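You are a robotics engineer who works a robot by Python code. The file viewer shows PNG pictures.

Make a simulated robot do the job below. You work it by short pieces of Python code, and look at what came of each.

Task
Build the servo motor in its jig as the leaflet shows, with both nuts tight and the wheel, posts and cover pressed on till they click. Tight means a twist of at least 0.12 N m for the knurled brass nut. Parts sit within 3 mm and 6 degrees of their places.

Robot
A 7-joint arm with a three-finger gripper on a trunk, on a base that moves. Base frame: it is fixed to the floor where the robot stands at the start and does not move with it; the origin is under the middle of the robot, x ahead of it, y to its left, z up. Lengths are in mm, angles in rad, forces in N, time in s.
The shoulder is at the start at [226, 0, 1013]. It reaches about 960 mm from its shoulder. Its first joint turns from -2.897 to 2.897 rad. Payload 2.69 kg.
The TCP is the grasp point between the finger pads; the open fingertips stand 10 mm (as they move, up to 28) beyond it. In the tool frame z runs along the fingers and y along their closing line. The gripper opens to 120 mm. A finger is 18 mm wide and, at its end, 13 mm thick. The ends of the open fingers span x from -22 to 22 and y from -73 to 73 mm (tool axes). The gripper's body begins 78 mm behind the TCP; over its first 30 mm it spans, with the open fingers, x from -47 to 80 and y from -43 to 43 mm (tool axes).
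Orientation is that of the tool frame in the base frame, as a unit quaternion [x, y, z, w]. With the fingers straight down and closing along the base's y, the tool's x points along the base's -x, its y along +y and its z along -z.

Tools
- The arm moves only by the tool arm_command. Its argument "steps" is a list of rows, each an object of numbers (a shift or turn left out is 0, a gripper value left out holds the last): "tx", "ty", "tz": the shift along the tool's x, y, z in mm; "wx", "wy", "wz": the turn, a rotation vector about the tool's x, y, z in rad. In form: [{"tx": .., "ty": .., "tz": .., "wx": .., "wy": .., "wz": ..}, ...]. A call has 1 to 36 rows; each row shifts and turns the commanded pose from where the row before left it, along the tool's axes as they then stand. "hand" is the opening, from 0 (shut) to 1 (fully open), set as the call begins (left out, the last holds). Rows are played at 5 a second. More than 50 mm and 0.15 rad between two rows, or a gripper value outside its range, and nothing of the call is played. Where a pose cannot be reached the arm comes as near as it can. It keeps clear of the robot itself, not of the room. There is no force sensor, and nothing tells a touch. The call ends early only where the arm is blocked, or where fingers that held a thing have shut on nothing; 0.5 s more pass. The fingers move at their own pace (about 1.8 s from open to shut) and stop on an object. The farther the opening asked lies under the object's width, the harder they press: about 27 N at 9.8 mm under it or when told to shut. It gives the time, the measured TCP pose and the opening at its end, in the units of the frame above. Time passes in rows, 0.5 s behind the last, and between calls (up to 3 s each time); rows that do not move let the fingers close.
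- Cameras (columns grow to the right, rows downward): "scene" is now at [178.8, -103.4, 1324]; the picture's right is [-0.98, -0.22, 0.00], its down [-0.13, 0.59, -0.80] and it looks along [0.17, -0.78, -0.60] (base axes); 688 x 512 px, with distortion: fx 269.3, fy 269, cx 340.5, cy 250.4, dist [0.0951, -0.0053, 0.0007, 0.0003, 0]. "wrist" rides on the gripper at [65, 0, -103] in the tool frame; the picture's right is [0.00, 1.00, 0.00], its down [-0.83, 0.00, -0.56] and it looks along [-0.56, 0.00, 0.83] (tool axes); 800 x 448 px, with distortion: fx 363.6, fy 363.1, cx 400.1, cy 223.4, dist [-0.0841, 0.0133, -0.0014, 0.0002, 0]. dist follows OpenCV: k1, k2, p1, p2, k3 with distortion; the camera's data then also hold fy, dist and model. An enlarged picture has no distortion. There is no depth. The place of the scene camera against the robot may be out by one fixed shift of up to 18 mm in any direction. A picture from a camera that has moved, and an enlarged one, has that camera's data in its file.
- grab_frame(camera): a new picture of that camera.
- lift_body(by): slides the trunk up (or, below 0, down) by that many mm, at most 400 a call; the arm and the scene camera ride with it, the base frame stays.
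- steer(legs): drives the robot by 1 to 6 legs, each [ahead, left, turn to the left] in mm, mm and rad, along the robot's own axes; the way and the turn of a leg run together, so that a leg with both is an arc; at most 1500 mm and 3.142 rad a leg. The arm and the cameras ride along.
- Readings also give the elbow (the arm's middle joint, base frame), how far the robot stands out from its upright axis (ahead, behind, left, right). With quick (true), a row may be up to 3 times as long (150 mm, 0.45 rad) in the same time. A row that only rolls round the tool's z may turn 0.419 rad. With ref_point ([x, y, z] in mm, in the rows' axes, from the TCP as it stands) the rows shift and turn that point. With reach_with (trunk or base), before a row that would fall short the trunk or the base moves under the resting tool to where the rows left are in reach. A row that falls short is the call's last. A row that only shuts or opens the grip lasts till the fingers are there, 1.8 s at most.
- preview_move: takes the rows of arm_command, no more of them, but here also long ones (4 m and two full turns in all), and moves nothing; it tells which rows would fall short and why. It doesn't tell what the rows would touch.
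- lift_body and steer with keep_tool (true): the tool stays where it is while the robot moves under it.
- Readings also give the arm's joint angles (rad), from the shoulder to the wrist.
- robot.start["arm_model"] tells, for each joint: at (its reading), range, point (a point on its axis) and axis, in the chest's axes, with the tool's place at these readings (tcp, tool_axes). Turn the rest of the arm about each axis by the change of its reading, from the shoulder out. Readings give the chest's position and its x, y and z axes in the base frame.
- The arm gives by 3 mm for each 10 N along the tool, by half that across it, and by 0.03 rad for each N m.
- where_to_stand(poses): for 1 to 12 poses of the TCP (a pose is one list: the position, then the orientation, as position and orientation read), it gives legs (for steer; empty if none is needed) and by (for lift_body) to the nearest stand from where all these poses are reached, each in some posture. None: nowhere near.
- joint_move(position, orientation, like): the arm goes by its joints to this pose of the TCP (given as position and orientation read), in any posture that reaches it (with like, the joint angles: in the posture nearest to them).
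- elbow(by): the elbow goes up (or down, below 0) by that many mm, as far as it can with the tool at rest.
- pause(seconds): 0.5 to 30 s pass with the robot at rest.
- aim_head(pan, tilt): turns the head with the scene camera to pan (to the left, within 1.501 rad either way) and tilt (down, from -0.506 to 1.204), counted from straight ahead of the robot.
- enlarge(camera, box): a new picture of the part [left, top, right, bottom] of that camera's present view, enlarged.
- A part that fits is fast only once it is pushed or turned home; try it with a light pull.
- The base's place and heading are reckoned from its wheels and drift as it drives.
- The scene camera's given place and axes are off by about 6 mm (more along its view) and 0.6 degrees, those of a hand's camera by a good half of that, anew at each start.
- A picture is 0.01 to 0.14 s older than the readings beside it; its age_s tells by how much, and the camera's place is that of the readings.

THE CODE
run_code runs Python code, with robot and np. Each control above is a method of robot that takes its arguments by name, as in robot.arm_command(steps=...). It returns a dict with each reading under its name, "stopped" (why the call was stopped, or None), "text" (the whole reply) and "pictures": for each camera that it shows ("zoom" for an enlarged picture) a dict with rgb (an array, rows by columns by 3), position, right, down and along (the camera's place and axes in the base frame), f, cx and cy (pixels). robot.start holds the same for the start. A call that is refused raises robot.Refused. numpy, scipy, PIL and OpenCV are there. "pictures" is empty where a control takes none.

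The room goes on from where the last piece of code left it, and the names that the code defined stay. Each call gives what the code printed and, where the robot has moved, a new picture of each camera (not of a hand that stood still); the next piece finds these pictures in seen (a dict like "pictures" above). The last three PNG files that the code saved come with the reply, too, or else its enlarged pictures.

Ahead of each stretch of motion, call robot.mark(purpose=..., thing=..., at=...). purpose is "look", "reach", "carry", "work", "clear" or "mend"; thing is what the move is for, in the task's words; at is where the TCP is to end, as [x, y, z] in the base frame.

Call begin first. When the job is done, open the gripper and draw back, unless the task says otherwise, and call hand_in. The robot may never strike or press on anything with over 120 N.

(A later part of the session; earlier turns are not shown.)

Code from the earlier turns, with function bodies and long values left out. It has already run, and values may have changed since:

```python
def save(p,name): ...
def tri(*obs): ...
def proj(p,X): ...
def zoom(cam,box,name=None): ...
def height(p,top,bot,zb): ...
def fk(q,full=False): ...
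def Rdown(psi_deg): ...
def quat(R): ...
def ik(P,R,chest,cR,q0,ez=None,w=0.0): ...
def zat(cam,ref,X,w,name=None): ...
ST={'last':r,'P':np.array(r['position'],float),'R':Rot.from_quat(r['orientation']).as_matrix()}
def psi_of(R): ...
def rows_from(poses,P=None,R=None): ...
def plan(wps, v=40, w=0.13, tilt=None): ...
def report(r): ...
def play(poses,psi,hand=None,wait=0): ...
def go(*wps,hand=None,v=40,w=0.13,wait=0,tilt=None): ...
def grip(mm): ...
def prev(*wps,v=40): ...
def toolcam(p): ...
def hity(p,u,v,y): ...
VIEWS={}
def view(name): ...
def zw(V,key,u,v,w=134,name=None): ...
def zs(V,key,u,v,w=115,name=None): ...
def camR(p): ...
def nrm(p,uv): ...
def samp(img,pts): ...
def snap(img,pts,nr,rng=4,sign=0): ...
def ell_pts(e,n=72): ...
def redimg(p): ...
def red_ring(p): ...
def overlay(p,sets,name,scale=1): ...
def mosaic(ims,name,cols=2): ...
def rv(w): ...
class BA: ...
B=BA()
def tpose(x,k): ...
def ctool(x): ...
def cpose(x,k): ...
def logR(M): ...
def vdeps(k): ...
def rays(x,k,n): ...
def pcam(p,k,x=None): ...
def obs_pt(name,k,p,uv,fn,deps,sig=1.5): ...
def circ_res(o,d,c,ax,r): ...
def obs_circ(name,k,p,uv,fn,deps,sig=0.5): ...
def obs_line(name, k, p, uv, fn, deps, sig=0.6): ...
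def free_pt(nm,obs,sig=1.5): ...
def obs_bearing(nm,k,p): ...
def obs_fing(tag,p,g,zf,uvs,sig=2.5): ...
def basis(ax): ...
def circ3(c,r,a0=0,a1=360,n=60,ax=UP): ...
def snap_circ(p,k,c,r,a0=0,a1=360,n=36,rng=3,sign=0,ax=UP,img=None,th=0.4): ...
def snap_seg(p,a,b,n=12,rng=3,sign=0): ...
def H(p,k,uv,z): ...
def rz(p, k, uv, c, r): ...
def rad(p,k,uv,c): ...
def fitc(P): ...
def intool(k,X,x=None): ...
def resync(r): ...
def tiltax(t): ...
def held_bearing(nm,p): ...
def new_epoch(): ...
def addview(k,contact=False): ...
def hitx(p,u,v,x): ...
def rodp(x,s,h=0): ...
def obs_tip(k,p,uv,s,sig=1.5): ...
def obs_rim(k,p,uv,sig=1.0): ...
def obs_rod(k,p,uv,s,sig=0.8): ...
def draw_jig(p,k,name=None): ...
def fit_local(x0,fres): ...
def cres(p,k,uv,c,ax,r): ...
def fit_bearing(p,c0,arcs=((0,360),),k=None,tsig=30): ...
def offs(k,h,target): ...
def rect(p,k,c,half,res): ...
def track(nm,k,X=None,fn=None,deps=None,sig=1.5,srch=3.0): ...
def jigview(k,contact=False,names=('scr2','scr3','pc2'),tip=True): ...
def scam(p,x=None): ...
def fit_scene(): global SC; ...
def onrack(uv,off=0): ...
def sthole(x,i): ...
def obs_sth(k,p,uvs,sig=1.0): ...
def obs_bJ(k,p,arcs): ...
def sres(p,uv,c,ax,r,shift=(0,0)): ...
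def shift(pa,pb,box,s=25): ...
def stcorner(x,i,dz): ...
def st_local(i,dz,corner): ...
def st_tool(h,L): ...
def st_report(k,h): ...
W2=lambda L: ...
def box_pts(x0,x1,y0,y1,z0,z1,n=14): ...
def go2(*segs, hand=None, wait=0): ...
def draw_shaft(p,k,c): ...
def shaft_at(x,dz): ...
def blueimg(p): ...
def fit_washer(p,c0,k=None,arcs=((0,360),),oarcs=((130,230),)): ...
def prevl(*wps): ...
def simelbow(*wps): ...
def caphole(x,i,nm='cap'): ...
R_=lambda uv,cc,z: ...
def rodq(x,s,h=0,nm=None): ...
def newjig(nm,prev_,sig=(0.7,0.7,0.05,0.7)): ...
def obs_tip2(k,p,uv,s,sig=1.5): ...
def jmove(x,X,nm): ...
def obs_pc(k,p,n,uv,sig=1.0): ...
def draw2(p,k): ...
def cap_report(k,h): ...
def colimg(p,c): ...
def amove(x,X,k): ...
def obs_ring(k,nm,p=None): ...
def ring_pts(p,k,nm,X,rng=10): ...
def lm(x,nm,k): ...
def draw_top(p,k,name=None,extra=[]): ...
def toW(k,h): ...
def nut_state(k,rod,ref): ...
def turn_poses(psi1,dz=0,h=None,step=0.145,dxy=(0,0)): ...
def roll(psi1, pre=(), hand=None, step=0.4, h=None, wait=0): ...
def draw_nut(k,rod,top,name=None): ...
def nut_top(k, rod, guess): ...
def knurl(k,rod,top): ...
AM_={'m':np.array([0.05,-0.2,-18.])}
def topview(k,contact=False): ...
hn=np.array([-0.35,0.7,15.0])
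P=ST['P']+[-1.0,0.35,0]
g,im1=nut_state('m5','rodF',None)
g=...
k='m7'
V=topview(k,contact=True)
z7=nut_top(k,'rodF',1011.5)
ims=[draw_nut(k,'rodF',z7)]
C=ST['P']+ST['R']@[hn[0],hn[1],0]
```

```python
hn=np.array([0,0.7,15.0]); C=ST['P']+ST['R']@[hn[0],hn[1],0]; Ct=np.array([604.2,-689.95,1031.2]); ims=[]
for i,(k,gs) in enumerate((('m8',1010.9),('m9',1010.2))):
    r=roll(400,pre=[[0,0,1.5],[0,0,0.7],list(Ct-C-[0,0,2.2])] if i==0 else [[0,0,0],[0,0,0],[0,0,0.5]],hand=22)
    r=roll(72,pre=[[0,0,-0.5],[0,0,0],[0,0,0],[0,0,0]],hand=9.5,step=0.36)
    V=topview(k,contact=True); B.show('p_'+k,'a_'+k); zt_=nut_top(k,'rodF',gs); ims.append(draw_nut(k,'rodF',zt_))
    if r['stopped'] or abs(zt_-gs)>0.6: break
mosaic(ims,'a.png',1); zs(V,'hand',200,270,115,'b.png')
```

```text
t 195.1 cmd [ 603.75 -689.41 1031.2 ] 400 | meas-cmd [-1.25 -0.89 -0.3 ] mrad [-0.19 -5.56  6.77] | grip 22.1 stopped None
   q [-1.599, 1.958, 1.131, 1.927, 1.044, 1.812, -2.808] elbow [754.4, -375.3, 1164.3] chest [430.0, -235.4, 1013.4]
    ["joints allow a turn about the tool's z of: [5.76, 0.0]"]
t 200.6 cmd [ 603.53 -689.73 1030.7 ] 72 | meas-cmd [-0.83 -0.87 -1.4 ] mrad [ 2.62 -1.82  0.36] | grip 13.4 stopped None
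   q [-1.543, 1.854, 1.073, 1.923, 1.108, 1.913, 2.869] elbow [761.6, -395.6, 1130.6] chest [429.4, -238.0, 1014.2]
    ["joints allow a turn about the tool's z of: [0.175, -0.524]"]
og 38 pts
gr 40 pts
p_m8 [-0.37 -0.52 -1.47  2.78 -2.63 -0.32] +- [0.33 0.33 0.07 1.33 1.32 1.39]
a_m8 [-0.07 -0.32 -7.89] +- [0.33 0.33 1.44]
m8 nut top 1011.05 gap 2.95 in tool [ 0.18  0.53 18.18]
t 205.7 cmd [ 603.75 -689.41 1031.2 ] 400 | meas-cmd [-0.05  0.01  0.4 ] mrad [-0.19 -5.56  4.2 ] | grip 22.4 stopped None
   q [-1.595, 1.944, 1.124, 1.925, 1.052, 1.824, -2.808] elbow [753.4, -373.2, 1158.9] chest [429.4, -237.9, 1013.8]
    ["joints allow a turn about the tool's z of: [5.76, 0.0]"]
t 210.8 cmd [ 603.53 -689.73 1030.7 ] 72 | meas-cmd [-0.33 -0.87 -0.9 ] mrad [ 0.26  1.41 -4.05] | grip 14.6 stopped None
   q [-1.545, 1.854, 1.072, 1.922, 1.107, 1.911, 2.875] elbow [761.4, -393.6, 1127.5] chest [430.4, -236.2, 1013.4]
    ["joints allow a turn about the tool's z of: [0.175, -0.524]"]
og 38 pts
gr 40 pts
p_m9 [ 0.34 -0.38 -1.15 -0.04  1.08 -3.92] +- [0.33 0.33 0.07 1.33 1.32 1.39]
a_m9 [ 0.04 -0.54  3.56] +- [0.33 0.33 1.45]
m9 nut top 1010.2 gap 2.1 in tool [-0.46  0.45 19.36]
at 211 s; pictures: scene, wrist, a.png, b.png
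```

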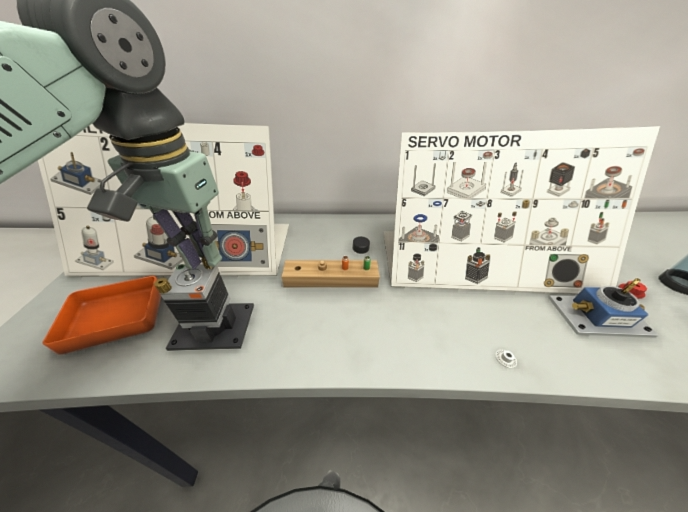

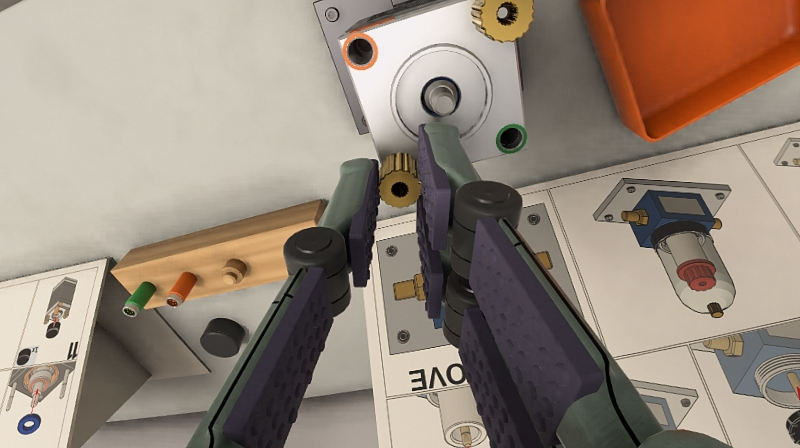

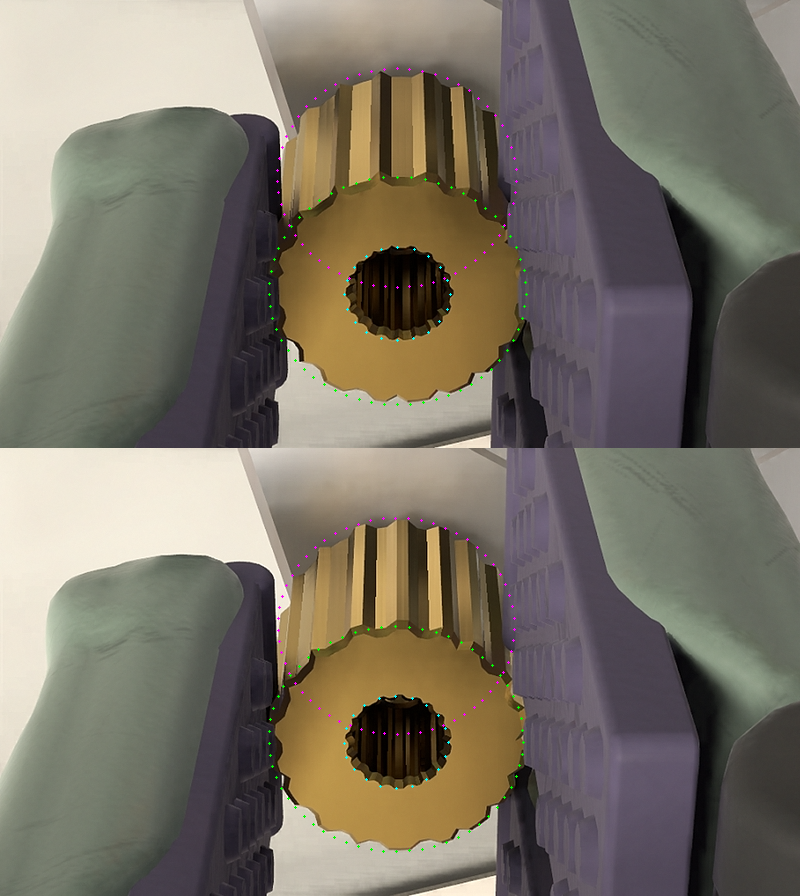

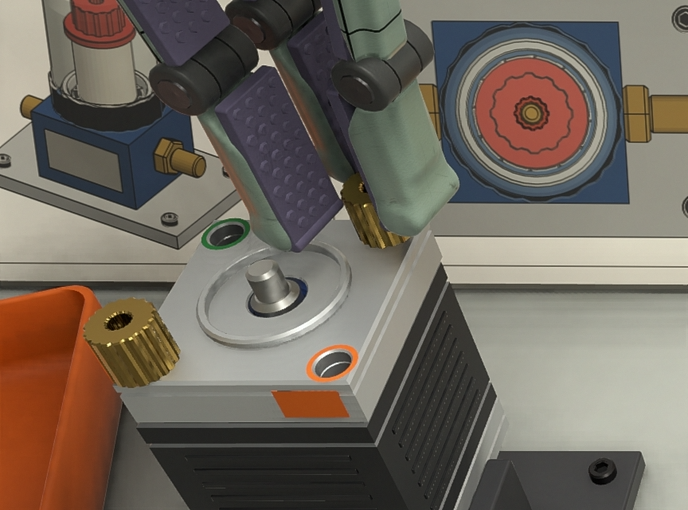

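```python
AM_['m']=np.array([0.0,-0.3,-8.]); ims=[]
for k,gs,p0 in (('m10',1009.5,400),('m11',1008.8,400),('m12',1008.1,368)):
    r=roll(p0,pre=[[0,0,0],[0,0,0],[0,0,0.5]],hand=22)
    r=roll(72,pre=[[0,0,-0.6],[0,0,0],[0,0,0],[0,0,0]],hand=9.5,step=0.36)
    V=topview(k,contact=True); B.show('p_'+k,'a_'+k); zt_=nut_top(k,'rodF',gs); ims.append(draw_nut(k,'rodF',zt_))
    if r['stopped'] or abs(zt_-gs)>0.45: break
mosaic(ims,'a.png'); zs(V,'hand',200,270,115,'b.png')
```

```text
t 215.3 cmd [ 603.75 -689.41 1031.2 ] 400 | meas-cmd [-0.45  0.91 -0.6 ] mrad [ 0.5  -7.44  6.07] | grip 21.9 stopped None
   q [-1.604, 1.963, 1.134, 1.923, 1.038, 1.806, -2.803] elbow [751.6, -374.3, 1164.2] chest [430.3, -236.1, 1013.0]
    ["joints allow a turn about the tool's z of: [5.76, 0.0]"]
t 220.1 cmd [ 603.53 -689.73 1030.6 ] 72 | meas-cmd [-0.43 -1.27 -0.6 ] mrad [-5.03 -4.91  3.17] | grip 14.3 stopped None
   q [-1.552, 1.862, 1.075, 1.927, 1.105, 1.899, 2.873] elbow [760.2, -391.2, 1128.7] chest [430.4, -236.5, 1013.8]
    ["joints allow a turn about the tool's z of: [0.175, -0.524]"]
og 38 pts
gr 40 pts
p_m10 [-0.51 -0.74 -1.17 -4.46 -3.9   1.92] +- [0.33 0.33 0.07 1.33 1.32 1.39]
a_m10 [-0.09 -0.63 -1.38] +- [0.33 0.33 1.44]
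m10 nut top 1009.4 gap 1.3 in tool [ 0.15  0.79 20.03]
t 224.6 cmd [ 603.75 -689.41 1031.1 ] 400 | meas-cmd [ 0.45 -0.69  0.5 ] mrad [-0.88 -3.68  2.32] | grip 22.2 stopped None
   q [-1.604, 1.958, 1.131, 1.925, 1.044, 1.81, -2.798] elbow [749.7, -375.8, 1164.8] chest [430.3, -236.1, 1013.5]
    ["joints allow a turn about the tool's z of: [5.76, 0.0]"]
t 229.7 cmd [ 603.53 -689.73 1030.5 ] 72 | meas-cmd [-1.13 -0.97 -1.7 ] mrad [-3.85 -6.53  3.17] | grip 14.4 stopped None
   q [-1.546, 1.857, 1.073, 1.927, 1.108, 1.906, 2.868] elbow [761.6, -393.8, 1133.5] chest [430.5, -236.2, 1013.4]
    ["joints allow a turn about the tool's z of: [0.175, -0.524]"]
og 38 pts
gr 40 pts
p_m11 [-0.45 -0.32 -1.7  -2.39 -6.15  3.03] +- [0.33 0.33 0.07 1.33 1.32 1.39]
a_m11 [-0.14 -0.54 -4.69] +- [0.33 0.33 1.44]
m11 nut top 1008.7 gap 0.6 in tool [-0.21  0.66 20.11]
t 234.2 cmd [ 604.1  -689.26 1031.  ] 368 | meas-cmd [ 0.1  -0.34 -0.9 ] mrad [-2.99 -3.28 -1.56] | grip 21.6 stopped None
   q [-1.602, 1.951, 1.127, 1.929, 1.045, 1.813, -2.243] elbow [753.7, -373.3, 1159.6] chest [430.4, -236.2, 1013.7]
    ["joints allow a turn about the tool's z of: [5.236, 0.0]"]
t 239.1 cmd [ 603.53 -689.73 1030.4 ] 72 | meas-cmd [ 0.07  0.43 -2.3 ] mrad [-0.62 -4.18 -2.42] | grip 14.8 stopped None
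   q [-1.543, 1.847, 1.066, 1.925, 1.112, 1.918, 2.869] elbow [761.6, -394.4, 1128.9] chest [430.6, -236.2, 1013.2]
    ["joints allow a turn about the tool's z of: [0.175, -0.698]"]
og 39 pts
gr 40 pts
p_m12 [ 0.38  0.47 -1.5   0.65 -4.37 -1.49] +- [0.33 0.33 0.07 1.33 1.32 1.39]
a_m12 [ -0.02  -0.49 -14.61] +- [0.33 0.33 1.45]
m12 nut top 1008.05 gap -0.05 in tool [-1.01 -0.01 20.85]
at 239 s; pictures: scene, wrist, a.png, b.png
```

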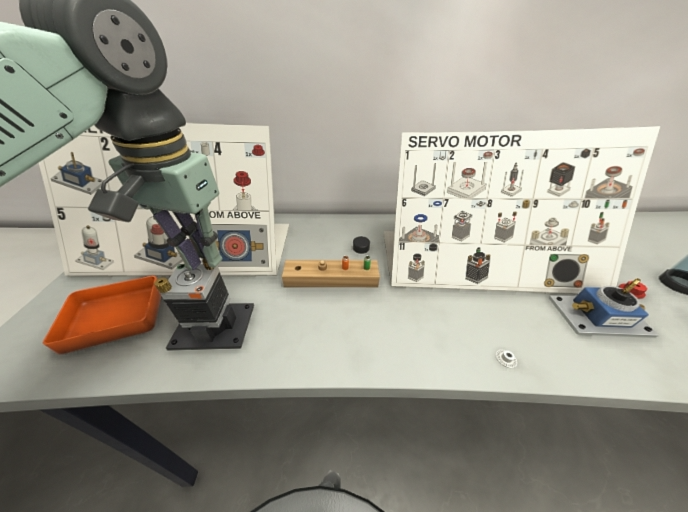

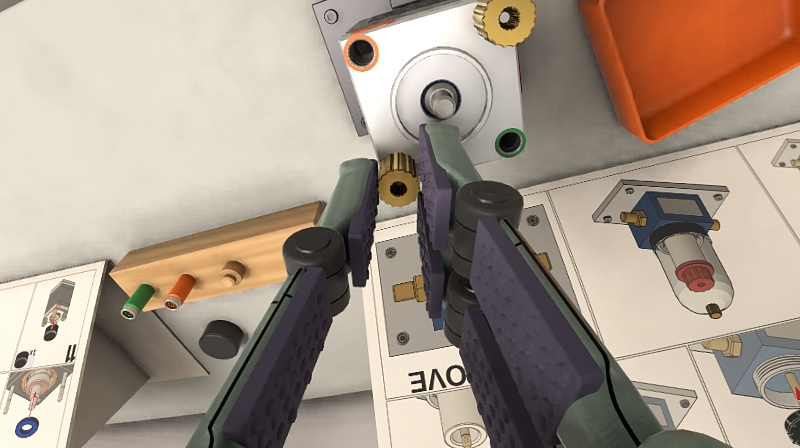

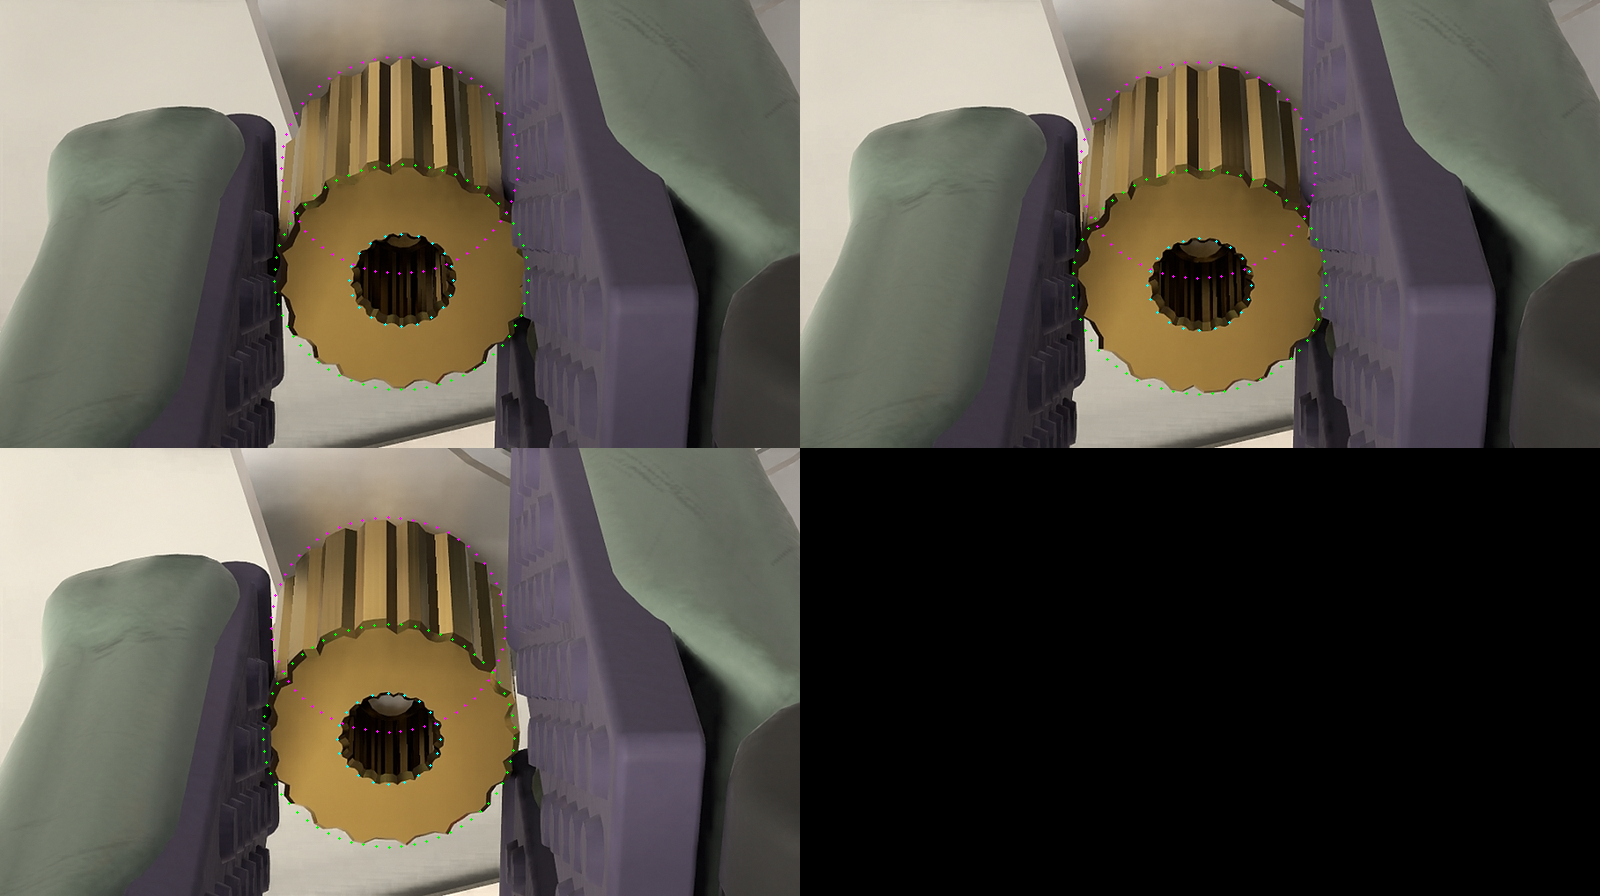

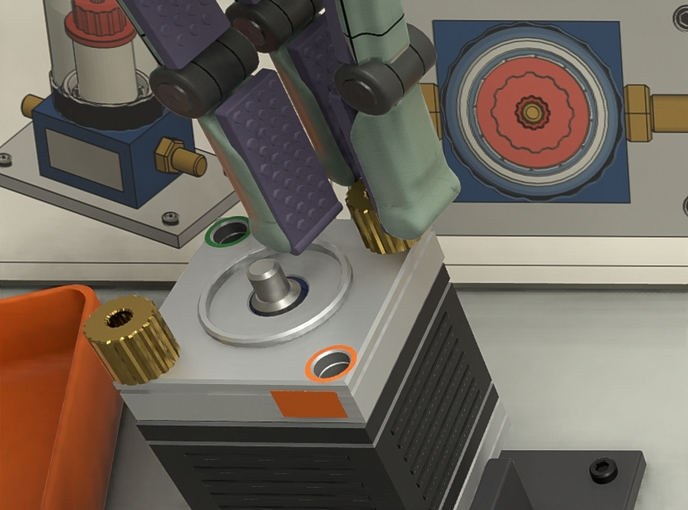

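```python
r=roll(350,pre=[[0,0,0],[0,0,0],[0,0,0.8]],hand=22)
r=go([*(ST['P']+[0,0,-5.6]),350])
r=grip(3)
ims=[]; k='m13'; V=topview(k,contact=True); B.show('p_'+k,'a_'+k); ims.append(draw_nut(k,'rodF',1008.1)); ph=knurl(k,'rodF',1008.1); print(ph); full=0
for i,a in enumerate((40,12,12,12,12,12)):
    r=roll(ST['psi']-a,step=0.2); k='m%d'%(14+i)
    V=topview(k,contact=True); B.show('p_'+k,'a_'+k); ims.append(draw_nut(k,'rodF',1008.1)); ph2=knurl(k,'rodF',1008.1); slip=(ph[1]-ph2[1]+4)%20-4; print(ph2,'slip',slip); ph=ph2
    if i>0 and slip>8.5: full+=1
    if full>=2: break
mosaic([im[:,150:650] for im in ims],'a.png',3); zs(V,'hand',200,270,115,'b.png')
```

```text
t 243.0 cmd [ 604.32 -689.26 1031.2 ] 350 | meas-cmd [-1.72 -0.64 -1.7 ] mrad [-1.16 -4.82  2.27] | grip 21.5 stopped None
   q [-1.597, 1.95, 1.124, 1.923, 1.047, 1.819, -1.934] elbow [753.1, -375.7, 1158.5] chest [430.3, -236.2, 1013.0]
    ["joints allow a turn about the tool's z of: [4.887, 0.0]"]
t 243.5 cmd [ 604.32 -689.26 1025.6 ] 350.0 | meas-cmd [-0.92 -0.44 -2.3 ] mrad [-1.17 -4.82  0.28] | grip 21.5 stopped None
   q [-1.6, 1.941, 1.134, 1.936, 1.056, 1.81, -1.932] elbow [750.8, -378.0, 1156.6] chest [430.4, -236.2, 1013.1]
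    ["joints allow a turn about the tool's z of: [4.887, -0.175]"]
t 244.3 cmd [ 604.32 -689.26 1025.6 ] 350.0 | meas-cmd [-1.12 -0.44 -1.4 ] mrad [-3.16 -4.64 -1.71] | grip 14.0 stopped None
   q [-1.599, 1.941, 1.134, 1.936, 1.058, 1.808, -1.93] elbow [755.8, -376.0, 1156.7] chest [430.3, -236.3, 1013.0]
    ["joints allow a turn about the tool's z of: [4.887, -0.175]"]
og 40 pts
gr 37 pts
p_m13 [-1.22 -0.12 -1.95 -1.72 -4.17 -1.94] +- [0.33 0.33 0.08 1.3  1.32 1.39]
a_m13 [ -0.18  -0.4  -11.99] +- [0.33 0.33 1.43]
(0.112, 8.5)
t 246.2 cmd [ 604.74 -689.5  1025.6 ] 310.0 | meas-cmd [-0.34 -0.3  -1.8 ] mrad [7.16 0.75 1.69] | grip 13.6 stopped None
   q [-1.588, 1.918, 1.126, 1.932, 1.066, 1.834, -1.246] elbow [756.2, -381.9, 1150.1] chest [430.4, -236.4, 1013.7]
    ["joints allow a turn about the tool's z of: [4.189, -0.175]"]
og hidden
gr 40 pts
p_m14 [-0.48  0.84 -1.83  6.57  0.3   2.58] +- [0.35 0.35 0.24 1.37 1.38 1.41]
a_m14 [ -0.24  -0.75 -14.  ] +- [0.33 0.33 7.52]
(0.063, 5.0) slip 3.5
t 247.0 cmd [ 604.82 -689.62 1025.6 ] 298.0 | meas-cmd [-0.02 -0.48 -1.5 ] mrad [1.36 1.46 7.09] | grip 14.3 stopped None
   q [-1.573, 1.885, 1.103, 1.934, 1.089, 1.866, -1.059] elbow [758.5, -387.5, 1137.3] chest [430.5, -236.4, 1013.7]
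    ["joints allow a turn about the tool's z of: [4.014, -0.349]"]
og hidden
gr 40 pts
p_m15 [-0.03  0.6  -1.32  2.54  0.96  6.06] +- [0.35 0.35 0.25 1.37 1.37 1.41]
a_m15 [ -0.06  -0.93 -13.9 ] +- [0.33 0.33 7.53]
(0.085, -0.9) slip 5.9
t 247.7 cmd [ 604.87 -689.76 1025.6 ] 286.0 | meas-cmd [-0.17 -0.34 -1.4 ] mrad [3.41 0.2  4.54] | grip 14.3 stopped None
   q [-1.58, 1.904, 1.114, 1.929, 1.075, 1.85, -0.834] elbow [754.9, -380.8, 1145.0] chest [430.8, -236.6, 1012.4]
    ["joints allow a turn about the tool's z of: [3.84, -0.175]"]
og 13 pts
gr 40 pts
p_m16 [-0.78  0.36 -1.36  3.47  0.74  4.86] +- [0.33 0.33 0.1  1.32 1.29 1.38]
a_m16 [  0.13  -0.5  -47.8 ] +- [0.33 0.33 1.55]
(0.136, -1.7) slip 0.7999999999999998
t 248.4 cmd [ 604.9 -689.9 1025.6] 274.0 | meas-cmd [-0.5  0.5 -0.9] mrad [5.1  1.39 5.16] | grip 15.0 stopped None
   q [-1.574, 1.899, 1.112, 1.929, 1.079, 1.857, -0.63] elbow [758.1, -387.8, 1143.6] chest [430.5, -236.5, 1012.8]
    ["joints allow a turn about the tool's z of: [3.665, -0.349]"]
og 36 pts
gr 40 pts
p_m17 [-1.04  0.47 -1.18  4.69  0.61  5.81] +- [0.33 0.33 0.09 1.3  1.29 1.38]
a_m17 [  0.1   -0.63 -47.58] +- [0.33 0.33 1.59]
(0.105, 7.0) slip 11.3
t 249.1 cmd [ 604.89 -690.05 1025.6 ] 262.0 | meas-cmd [-0.39  0.45 -0.7 ] mrad [ 1.21 -0.17  7.99] | grip 13.8 stopped None
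   q [-1.587, 1.916, 1.124, 1.932, 1.07, 1.834, -0.414] elbow [753.7, -380.1, 1148.2] chest [429.6, -235.8, 1013.5]
    ["joints allow a turn about the tool's z of: [3.491, -0.175]"]
og 40 pts
gr 40 pts
p_m18 [-0.95  0.63 -1.01  1.2  -0.65  7.92] +- [0.33 0.33 0.09 1.31 1.29 1.38]
a_m18 [  0.06  -0.42 -47.42] +- [0.33 0.33 1.63]
(0.093, -4.9) slip 11.9
at 249 s; pictures: scene, wrist, a.png, b.png
```

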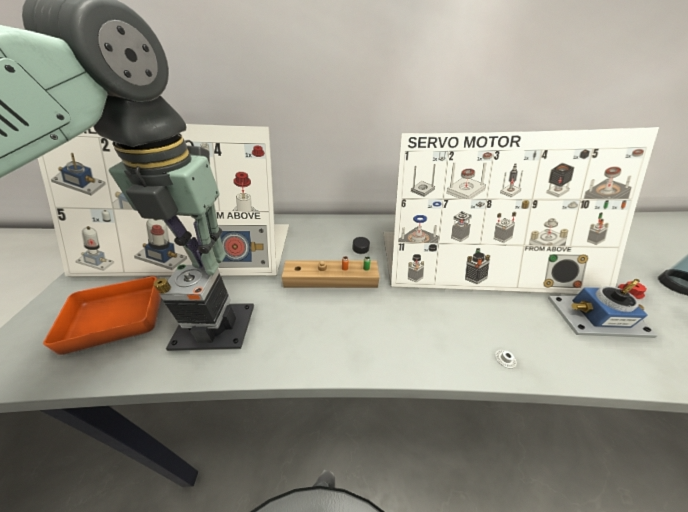

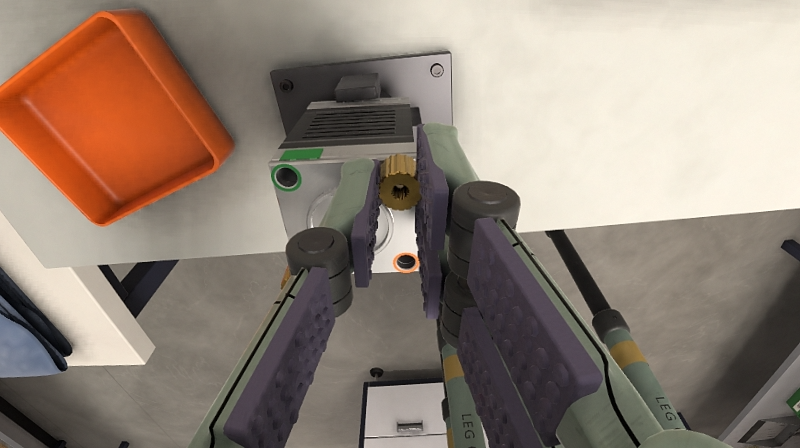

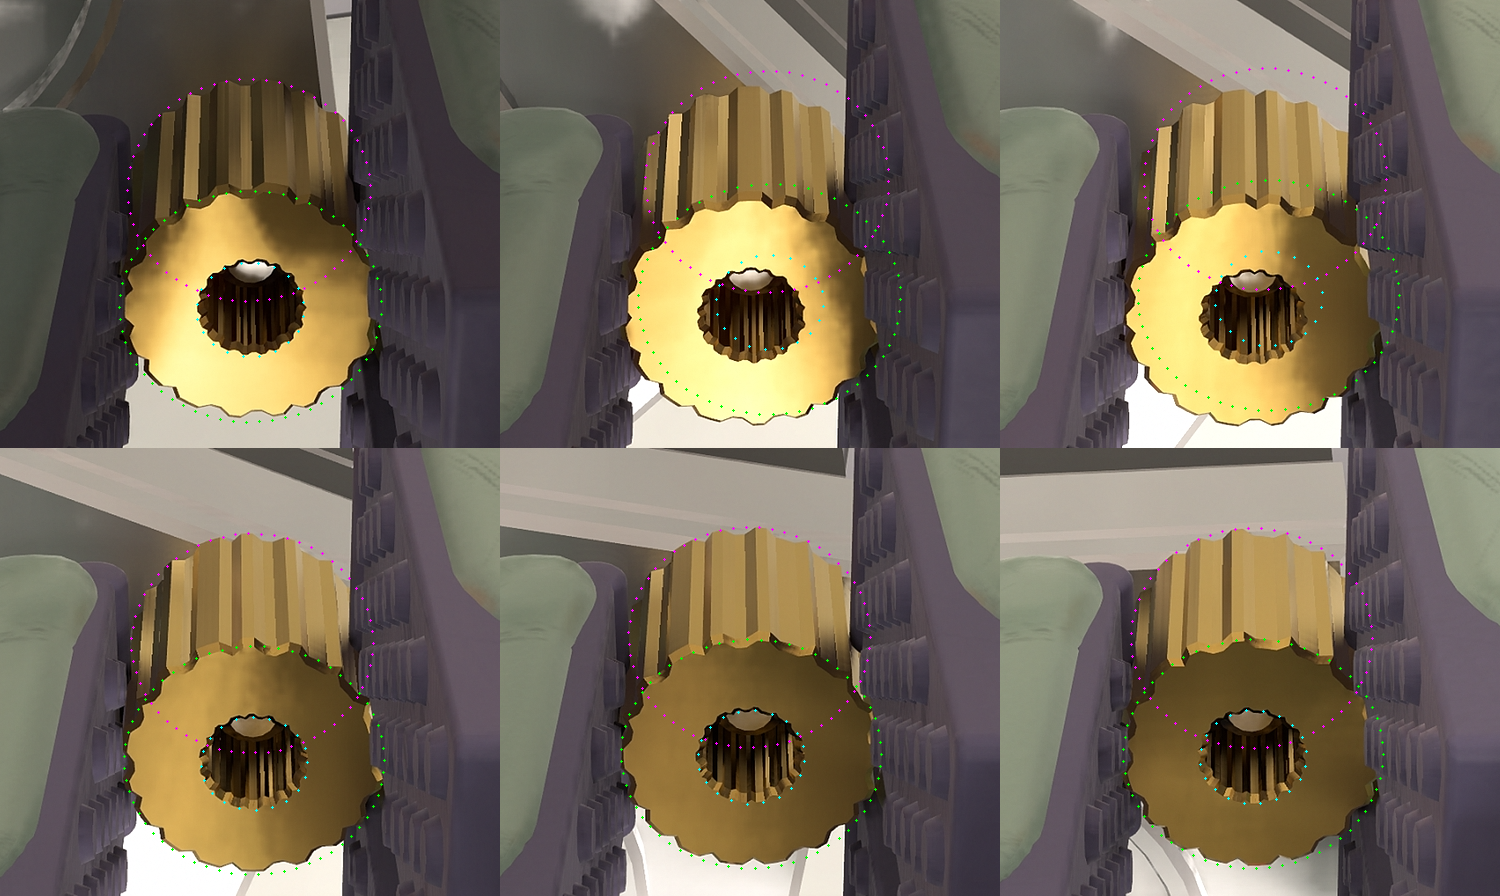

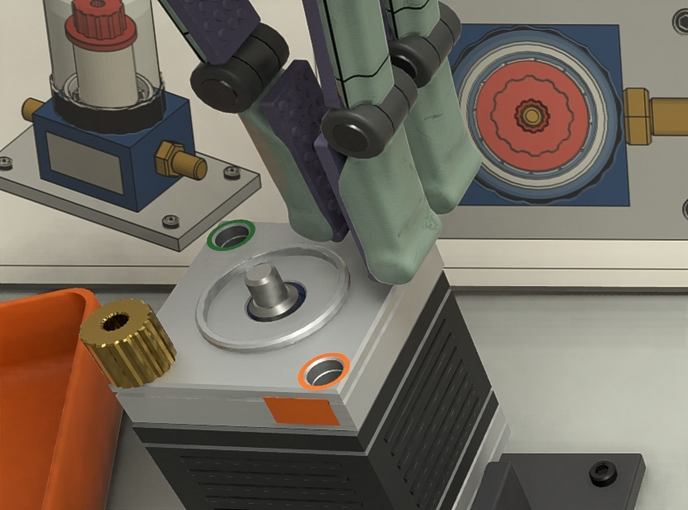

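```python
robot.mark(purpose="clear", thing="brass nut", at=[604.9,-690.0,1060])
r=grip(24)
import inspect
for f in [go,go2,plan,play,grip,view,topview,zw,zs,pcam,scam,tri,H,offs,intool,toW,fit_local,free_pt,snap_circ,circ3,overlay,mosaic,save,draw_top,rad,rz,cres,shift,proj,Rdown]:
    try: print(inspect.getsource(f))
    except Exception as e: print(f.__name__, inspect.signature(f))
```

```text
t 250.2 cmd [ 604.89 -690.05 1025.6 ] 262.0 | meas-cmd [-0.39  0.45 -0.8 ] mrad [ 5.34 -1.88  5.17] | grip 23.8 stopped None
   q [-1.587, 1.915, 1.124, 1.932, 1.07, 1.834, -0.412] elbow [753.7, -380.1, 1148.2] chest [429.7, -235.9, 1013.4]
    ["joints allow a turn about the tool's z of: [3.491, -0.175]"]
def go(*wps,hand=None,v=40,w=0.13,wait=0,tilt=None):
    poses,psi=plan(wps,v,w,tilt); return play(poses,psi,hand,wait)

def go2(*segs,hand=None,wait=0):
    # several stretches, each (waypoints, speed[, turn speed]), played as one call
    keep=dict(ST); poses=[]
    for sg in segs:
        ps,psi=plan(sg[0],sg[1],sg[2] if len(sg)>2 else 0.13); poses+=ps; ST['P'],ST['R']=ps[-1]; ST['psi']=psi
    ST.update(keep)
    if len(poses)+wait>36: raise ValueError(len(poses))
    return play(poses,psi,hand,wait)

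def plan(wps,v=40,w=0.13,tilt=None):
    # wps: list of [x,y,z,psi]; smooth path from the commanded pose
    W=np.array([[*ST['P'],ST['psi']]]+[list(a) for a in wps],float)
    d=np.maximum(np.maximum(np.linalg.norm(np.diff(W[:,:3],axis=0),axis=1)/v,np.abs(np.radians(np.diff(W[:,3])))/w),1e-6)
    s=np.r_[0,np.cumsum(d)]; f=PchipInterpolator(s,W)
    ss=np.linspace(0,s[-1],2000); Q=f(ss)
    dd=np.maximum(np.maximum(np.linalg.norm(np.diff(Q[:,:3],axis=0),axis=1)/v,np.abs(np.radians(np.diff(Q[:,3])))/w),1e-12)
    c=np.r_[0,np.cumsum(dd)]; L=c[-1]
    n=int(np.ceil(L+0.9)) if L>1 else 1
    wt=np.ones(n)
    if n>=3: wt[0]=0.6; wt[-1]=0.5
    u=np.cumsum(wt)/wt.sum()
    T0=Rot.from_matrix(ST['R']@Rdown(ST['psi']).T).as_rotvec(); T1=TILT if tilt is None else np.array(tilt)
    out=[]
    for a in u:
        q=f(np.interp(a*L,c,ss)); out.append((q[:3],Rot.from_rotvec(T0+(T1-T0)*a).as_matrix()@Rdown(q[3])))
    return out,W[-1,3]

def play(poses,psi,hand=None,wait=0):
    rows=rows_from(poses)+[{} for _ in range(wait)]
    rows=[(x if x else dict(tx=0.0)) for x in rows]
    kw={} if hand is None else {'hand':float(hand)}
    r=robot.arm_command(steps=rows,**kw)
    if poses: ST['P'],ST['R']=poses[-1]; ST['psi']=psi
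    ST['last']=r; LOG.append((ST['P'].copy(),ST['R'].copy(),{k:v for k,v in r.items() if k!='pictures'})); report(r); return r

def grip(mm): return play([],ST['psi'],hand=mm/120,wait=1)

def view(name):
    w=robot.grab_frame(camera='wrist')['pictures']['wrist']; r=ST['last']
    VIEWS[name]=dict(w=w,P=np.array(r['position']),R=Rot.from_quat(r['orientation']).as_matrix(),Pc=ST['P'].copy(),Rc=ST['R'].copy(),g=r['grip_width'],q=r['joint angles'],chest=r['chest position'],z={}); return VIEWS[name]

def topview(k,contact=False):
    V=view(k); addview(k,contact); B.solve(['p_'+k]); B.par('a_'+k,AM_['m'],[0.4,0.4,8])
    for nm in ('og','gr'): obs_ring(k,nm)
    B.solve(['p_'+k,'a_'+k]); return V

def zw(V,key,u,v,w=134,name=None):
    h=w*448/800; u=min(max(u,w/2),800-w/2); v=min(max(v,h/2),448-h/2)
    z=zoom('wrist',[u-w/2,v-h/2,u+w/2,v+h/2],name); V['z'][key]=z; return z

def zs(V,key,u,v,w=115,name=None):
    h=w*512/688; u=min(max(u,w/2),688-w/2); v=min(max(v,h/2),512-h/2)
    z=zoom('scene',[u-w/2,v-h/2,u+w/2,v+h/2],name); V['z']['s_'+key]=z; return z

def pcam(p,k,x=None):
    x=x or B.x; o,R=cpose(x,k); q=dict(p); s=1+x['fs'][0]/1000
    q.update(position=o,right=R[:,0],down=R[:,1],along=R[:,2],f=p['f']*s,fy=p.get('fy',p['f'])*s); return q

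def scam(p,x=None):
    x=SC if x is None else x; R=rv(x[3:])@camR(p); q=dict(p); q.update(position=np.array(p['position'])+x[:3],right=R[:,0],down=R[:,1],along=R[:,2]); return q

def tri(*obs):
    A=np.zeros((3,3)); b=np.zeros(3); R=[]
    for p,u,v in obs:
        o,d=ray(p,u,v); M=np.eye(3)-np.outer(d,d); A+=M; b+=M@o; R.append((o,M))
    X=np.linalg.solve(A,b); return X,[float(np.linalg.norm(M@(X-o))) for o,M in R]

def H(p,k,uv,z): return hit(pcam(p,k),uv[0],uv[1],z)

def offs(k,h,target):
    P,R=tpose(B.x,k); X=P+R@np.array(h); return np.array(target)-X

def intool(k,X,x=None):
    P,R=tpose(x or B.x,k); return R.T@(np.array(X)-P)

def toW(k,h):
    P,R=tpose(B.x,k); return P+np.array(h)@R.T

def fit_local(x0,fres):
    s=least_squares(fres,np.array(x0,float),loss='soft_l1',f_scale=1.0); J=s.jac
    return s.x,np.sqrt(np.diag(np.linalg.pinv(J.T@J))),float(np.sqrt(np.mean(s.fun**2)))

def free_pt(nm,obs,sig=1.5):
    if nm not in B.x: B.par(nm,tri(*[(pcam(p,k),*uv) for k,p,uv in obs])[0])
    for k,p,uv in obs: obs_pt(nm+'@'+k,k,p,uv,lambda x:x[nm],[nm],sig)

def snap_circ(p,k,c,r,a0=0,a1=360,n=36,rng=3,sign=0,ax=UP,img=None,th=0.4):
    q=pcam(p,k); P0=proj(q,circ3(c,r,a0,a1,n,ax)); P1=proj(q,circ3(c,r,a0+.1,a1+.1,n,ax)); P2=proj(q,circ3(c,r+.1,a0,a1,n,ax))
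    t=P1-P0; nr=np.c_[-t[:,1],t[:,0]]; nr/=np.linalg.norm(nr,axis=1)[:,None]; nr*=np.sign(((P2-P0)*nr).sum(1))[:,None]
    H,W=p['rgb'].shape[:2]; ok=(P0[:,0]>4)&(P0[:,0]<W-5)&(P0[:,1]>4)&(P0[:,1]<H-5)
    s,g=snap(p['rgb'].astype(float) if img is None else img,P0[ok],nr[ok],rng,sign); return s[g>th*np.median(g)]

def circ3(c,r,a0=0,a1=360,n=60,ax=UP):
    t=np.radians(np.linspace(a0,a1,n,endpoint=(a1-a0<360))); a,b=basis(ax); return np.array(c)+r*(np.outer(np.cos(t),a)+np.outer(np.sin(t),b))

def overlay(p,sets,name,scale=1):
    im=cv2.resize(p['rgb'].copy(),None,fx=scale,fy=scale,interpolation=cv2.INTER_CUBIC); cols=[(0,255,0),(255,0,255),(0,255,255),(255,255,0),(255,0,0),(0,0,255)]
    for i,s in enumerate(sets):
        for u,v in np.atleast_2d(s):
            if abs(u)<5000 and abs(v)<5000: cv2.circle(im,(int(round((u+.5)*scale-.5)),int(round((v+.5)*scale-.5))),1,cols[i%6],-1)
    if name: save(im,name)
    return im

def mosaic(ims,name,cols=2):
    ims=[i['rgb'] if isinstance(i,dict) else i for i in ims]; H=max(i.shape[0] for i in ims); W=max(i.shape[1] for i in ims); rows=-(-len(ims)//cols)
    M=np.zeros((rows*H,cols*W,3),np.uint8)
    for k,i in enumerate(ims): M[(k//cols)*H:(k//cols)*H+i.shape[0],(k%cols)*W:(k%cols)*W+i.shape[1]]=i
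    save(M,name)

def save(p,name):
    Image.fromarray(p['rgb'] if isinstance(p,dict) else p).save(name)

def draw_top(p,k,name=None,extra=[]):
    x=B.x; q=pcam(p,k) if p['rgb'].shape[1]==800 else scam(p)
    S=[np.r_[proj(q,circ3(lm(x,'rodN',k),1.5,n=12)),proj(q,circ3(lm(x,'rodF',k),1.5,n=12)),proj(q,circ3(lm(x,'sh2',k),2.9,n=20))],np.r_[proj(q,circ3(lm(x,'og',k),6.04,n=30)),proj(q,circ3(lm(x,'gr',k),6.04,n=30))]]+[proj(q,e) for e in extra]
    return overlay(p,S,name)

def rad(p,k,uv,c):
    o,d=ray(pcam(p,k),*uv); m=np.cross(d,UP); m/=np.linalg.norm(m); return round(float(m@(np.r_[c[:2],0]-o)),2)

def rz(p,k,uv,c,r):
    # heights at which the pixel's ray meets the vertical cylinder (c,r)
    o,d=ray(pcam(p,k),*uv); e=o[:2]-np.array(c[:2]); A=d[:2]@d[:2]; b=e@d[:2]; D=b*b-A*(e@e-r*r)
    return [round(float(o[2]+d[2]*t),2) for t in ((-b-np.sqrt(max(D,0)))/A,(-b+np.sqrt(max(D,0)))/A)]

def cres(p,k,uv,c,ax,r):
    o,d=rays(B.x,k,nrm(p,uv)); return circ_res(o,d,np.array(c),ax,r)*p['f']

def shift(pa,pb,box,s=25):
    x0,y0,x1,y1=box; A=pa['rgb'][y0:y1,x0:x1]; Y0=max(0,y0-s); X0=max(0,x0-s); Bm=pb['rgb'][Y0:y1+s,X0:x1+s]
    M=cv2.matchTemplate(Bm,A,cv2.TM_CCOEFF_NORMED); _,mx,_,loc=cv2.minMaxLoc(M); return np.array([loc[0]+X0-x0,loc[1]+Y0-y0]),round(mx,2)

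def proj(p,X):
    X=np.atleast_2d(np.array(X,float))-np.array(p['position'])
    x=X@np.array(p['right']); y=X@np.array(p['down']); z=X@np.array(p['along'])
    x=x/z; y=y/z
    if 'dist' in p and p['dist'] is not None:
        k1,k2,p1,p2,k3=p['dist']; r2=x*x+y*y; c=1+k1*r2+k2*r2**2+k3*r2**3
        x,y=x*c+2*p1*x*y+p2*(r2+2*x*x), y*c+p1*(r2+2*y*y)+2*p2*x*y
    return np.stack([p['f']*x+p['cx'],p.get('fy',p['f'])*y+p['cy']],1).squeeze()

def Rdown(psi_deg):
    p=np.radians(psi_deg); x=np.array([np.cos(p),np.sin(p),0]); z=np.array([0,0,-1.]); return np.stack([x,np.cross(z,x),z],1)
at 250 s; pictures: scene, wrist
```

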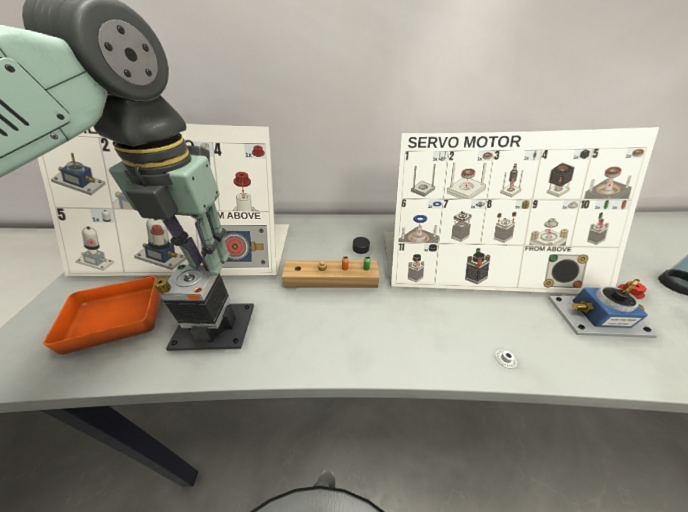

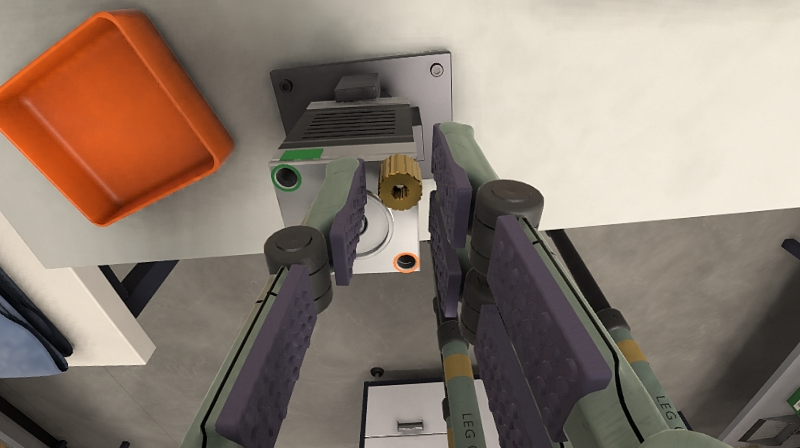

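```python
V=topview('w0'); print('p',B.x['p_w0'],'a',B.x['a_w0'])
a=draw_top(V['w'],'w0')
z1=zs(V,'jig',200,310,130)
z2=zoom('scene',[520,195,630,277]); z3=zoom('scene',[390,225,500,307])
z4=zs(V,'wheel',507,358,60)
mosaic([z1,z4],'a.png'); mosaic([z2,z3],'b.png'); save(a,'c.png')
```

```text
og 40 pts
gr 40 pts
p [-0.81  0.52 -1.    3.27 -0.86  4.79] a [  0.25  -0.46 -48.41]
at 250 s; pictures: a.png, b.png, c.png
```

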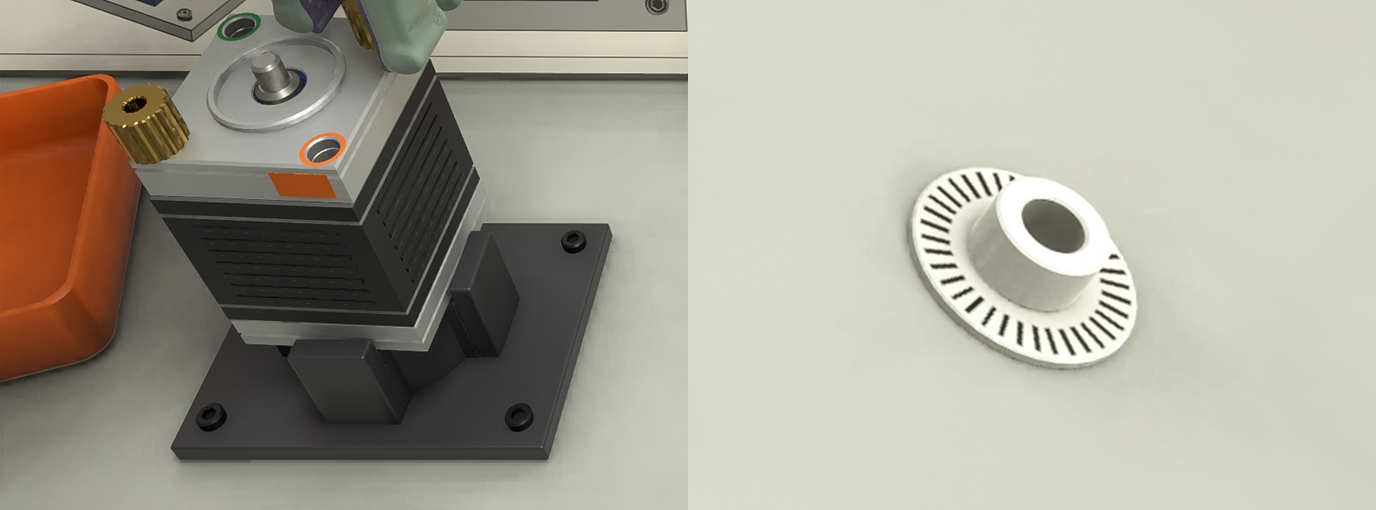

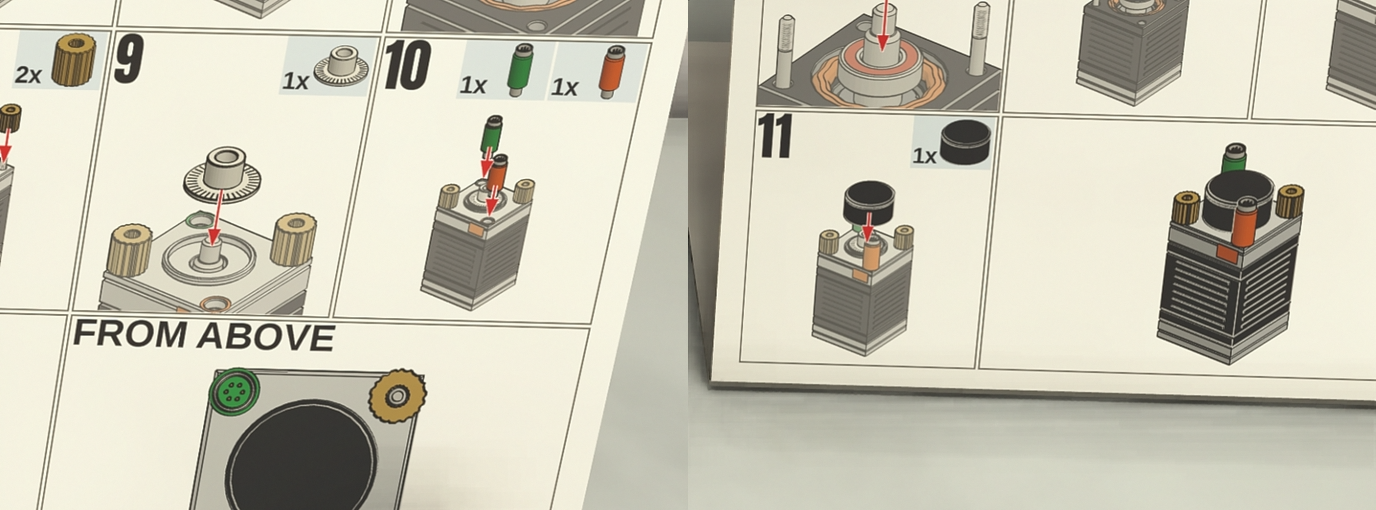

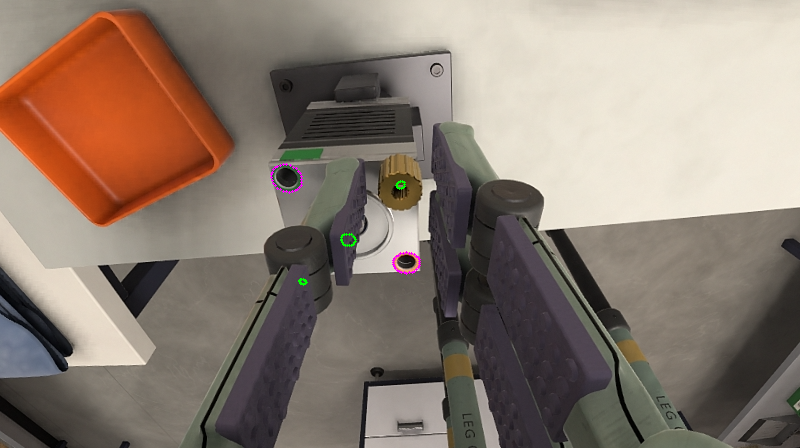

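```python
AM_['m']=list(B.x['a_w0'])
for n in ('scr1','scr2','scr3'): print(n,B.x[n])
ang=lambda a,b: np.degrees(np.arctan2(*(b-a)[1::-1]))
print(ang(B.x['scr1'],B.x['scr2']),ang(B.x['scr2'],B.x['scr3']))
print('rods',ang(lm(B.x,'rodF','w0'),lm(B.x,'rodN','w0')),'holes',ang(lm(B.x,'gr','w0'),lm(B.x,'og','w0')))
print([ (n,lm(B.x,n,'w0')) for n in ('sh2','og','gr')])
print([k for k in VIEWS if 'wheel' in VIEWS[k]['z']])
mosaic([VIEWS[k]['z']['wheel'] for k in VIEWS if 'wheel' in VIEWS[k]['z']]+[z4],'a.png')
for k in VIEWS:
    if 'wheel' in VIEWS[k]['z']: print(k,VIEWS[k]['Pc'],psi_of(VIEWS[k]['Rc']),B.x['p_'+k],pcam(VIEWS[k]['w'],k)['position'],VIEWS[k]['q'])
```

```text
scr1 [ 576.92 -702.03  873.59]
scr2 [ 579.6  -631.92  873.61]
scr3 [ 676.52 -705.85  873.54]
87.81430466492199 -37.33941145286284
rods 40.051310077627335 holes 130.04774316056822
[('sh2', array([ 627.29, -668.14, 1002.91])), ('og', array([ 606.54, -644.  ,  992.1 ])), ('gr', array([ 647.98, -693.3 ,  992.12]))]
['c2', 'n1', 'n2']
c2 [ 253.75 -606.1   890.88] -79.42088219233776 [ 0.24  0.85 -1.91  0.84  1.3  -2.37] [ 265.34 -665.72  985.05] [-0.744, 1.862, 1.316, 2.368, 1.189, 1.529, -1.892]
n1 [  60. -580.  975.] -178.00011431258812 [-0.02  0.59 -1.85  2.28 -8.25 -1.98] [  -2.25 -581.23 1068.77] [-0.093, 1.948, 1.316, 1.881, 1.129, 1.688, -0.379]
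n2 [  10.69 -573.65  914.  ] -177.00011396399026 [-0.24  0.77 -2.12  1.89 -2.79 -5.21] [ -51.23 -575.55 1007.83] [0.042, 1.888, 1.464, 1.829, 1.236, 1.588, -0.421]
at 250 s; pictures: a.png
```

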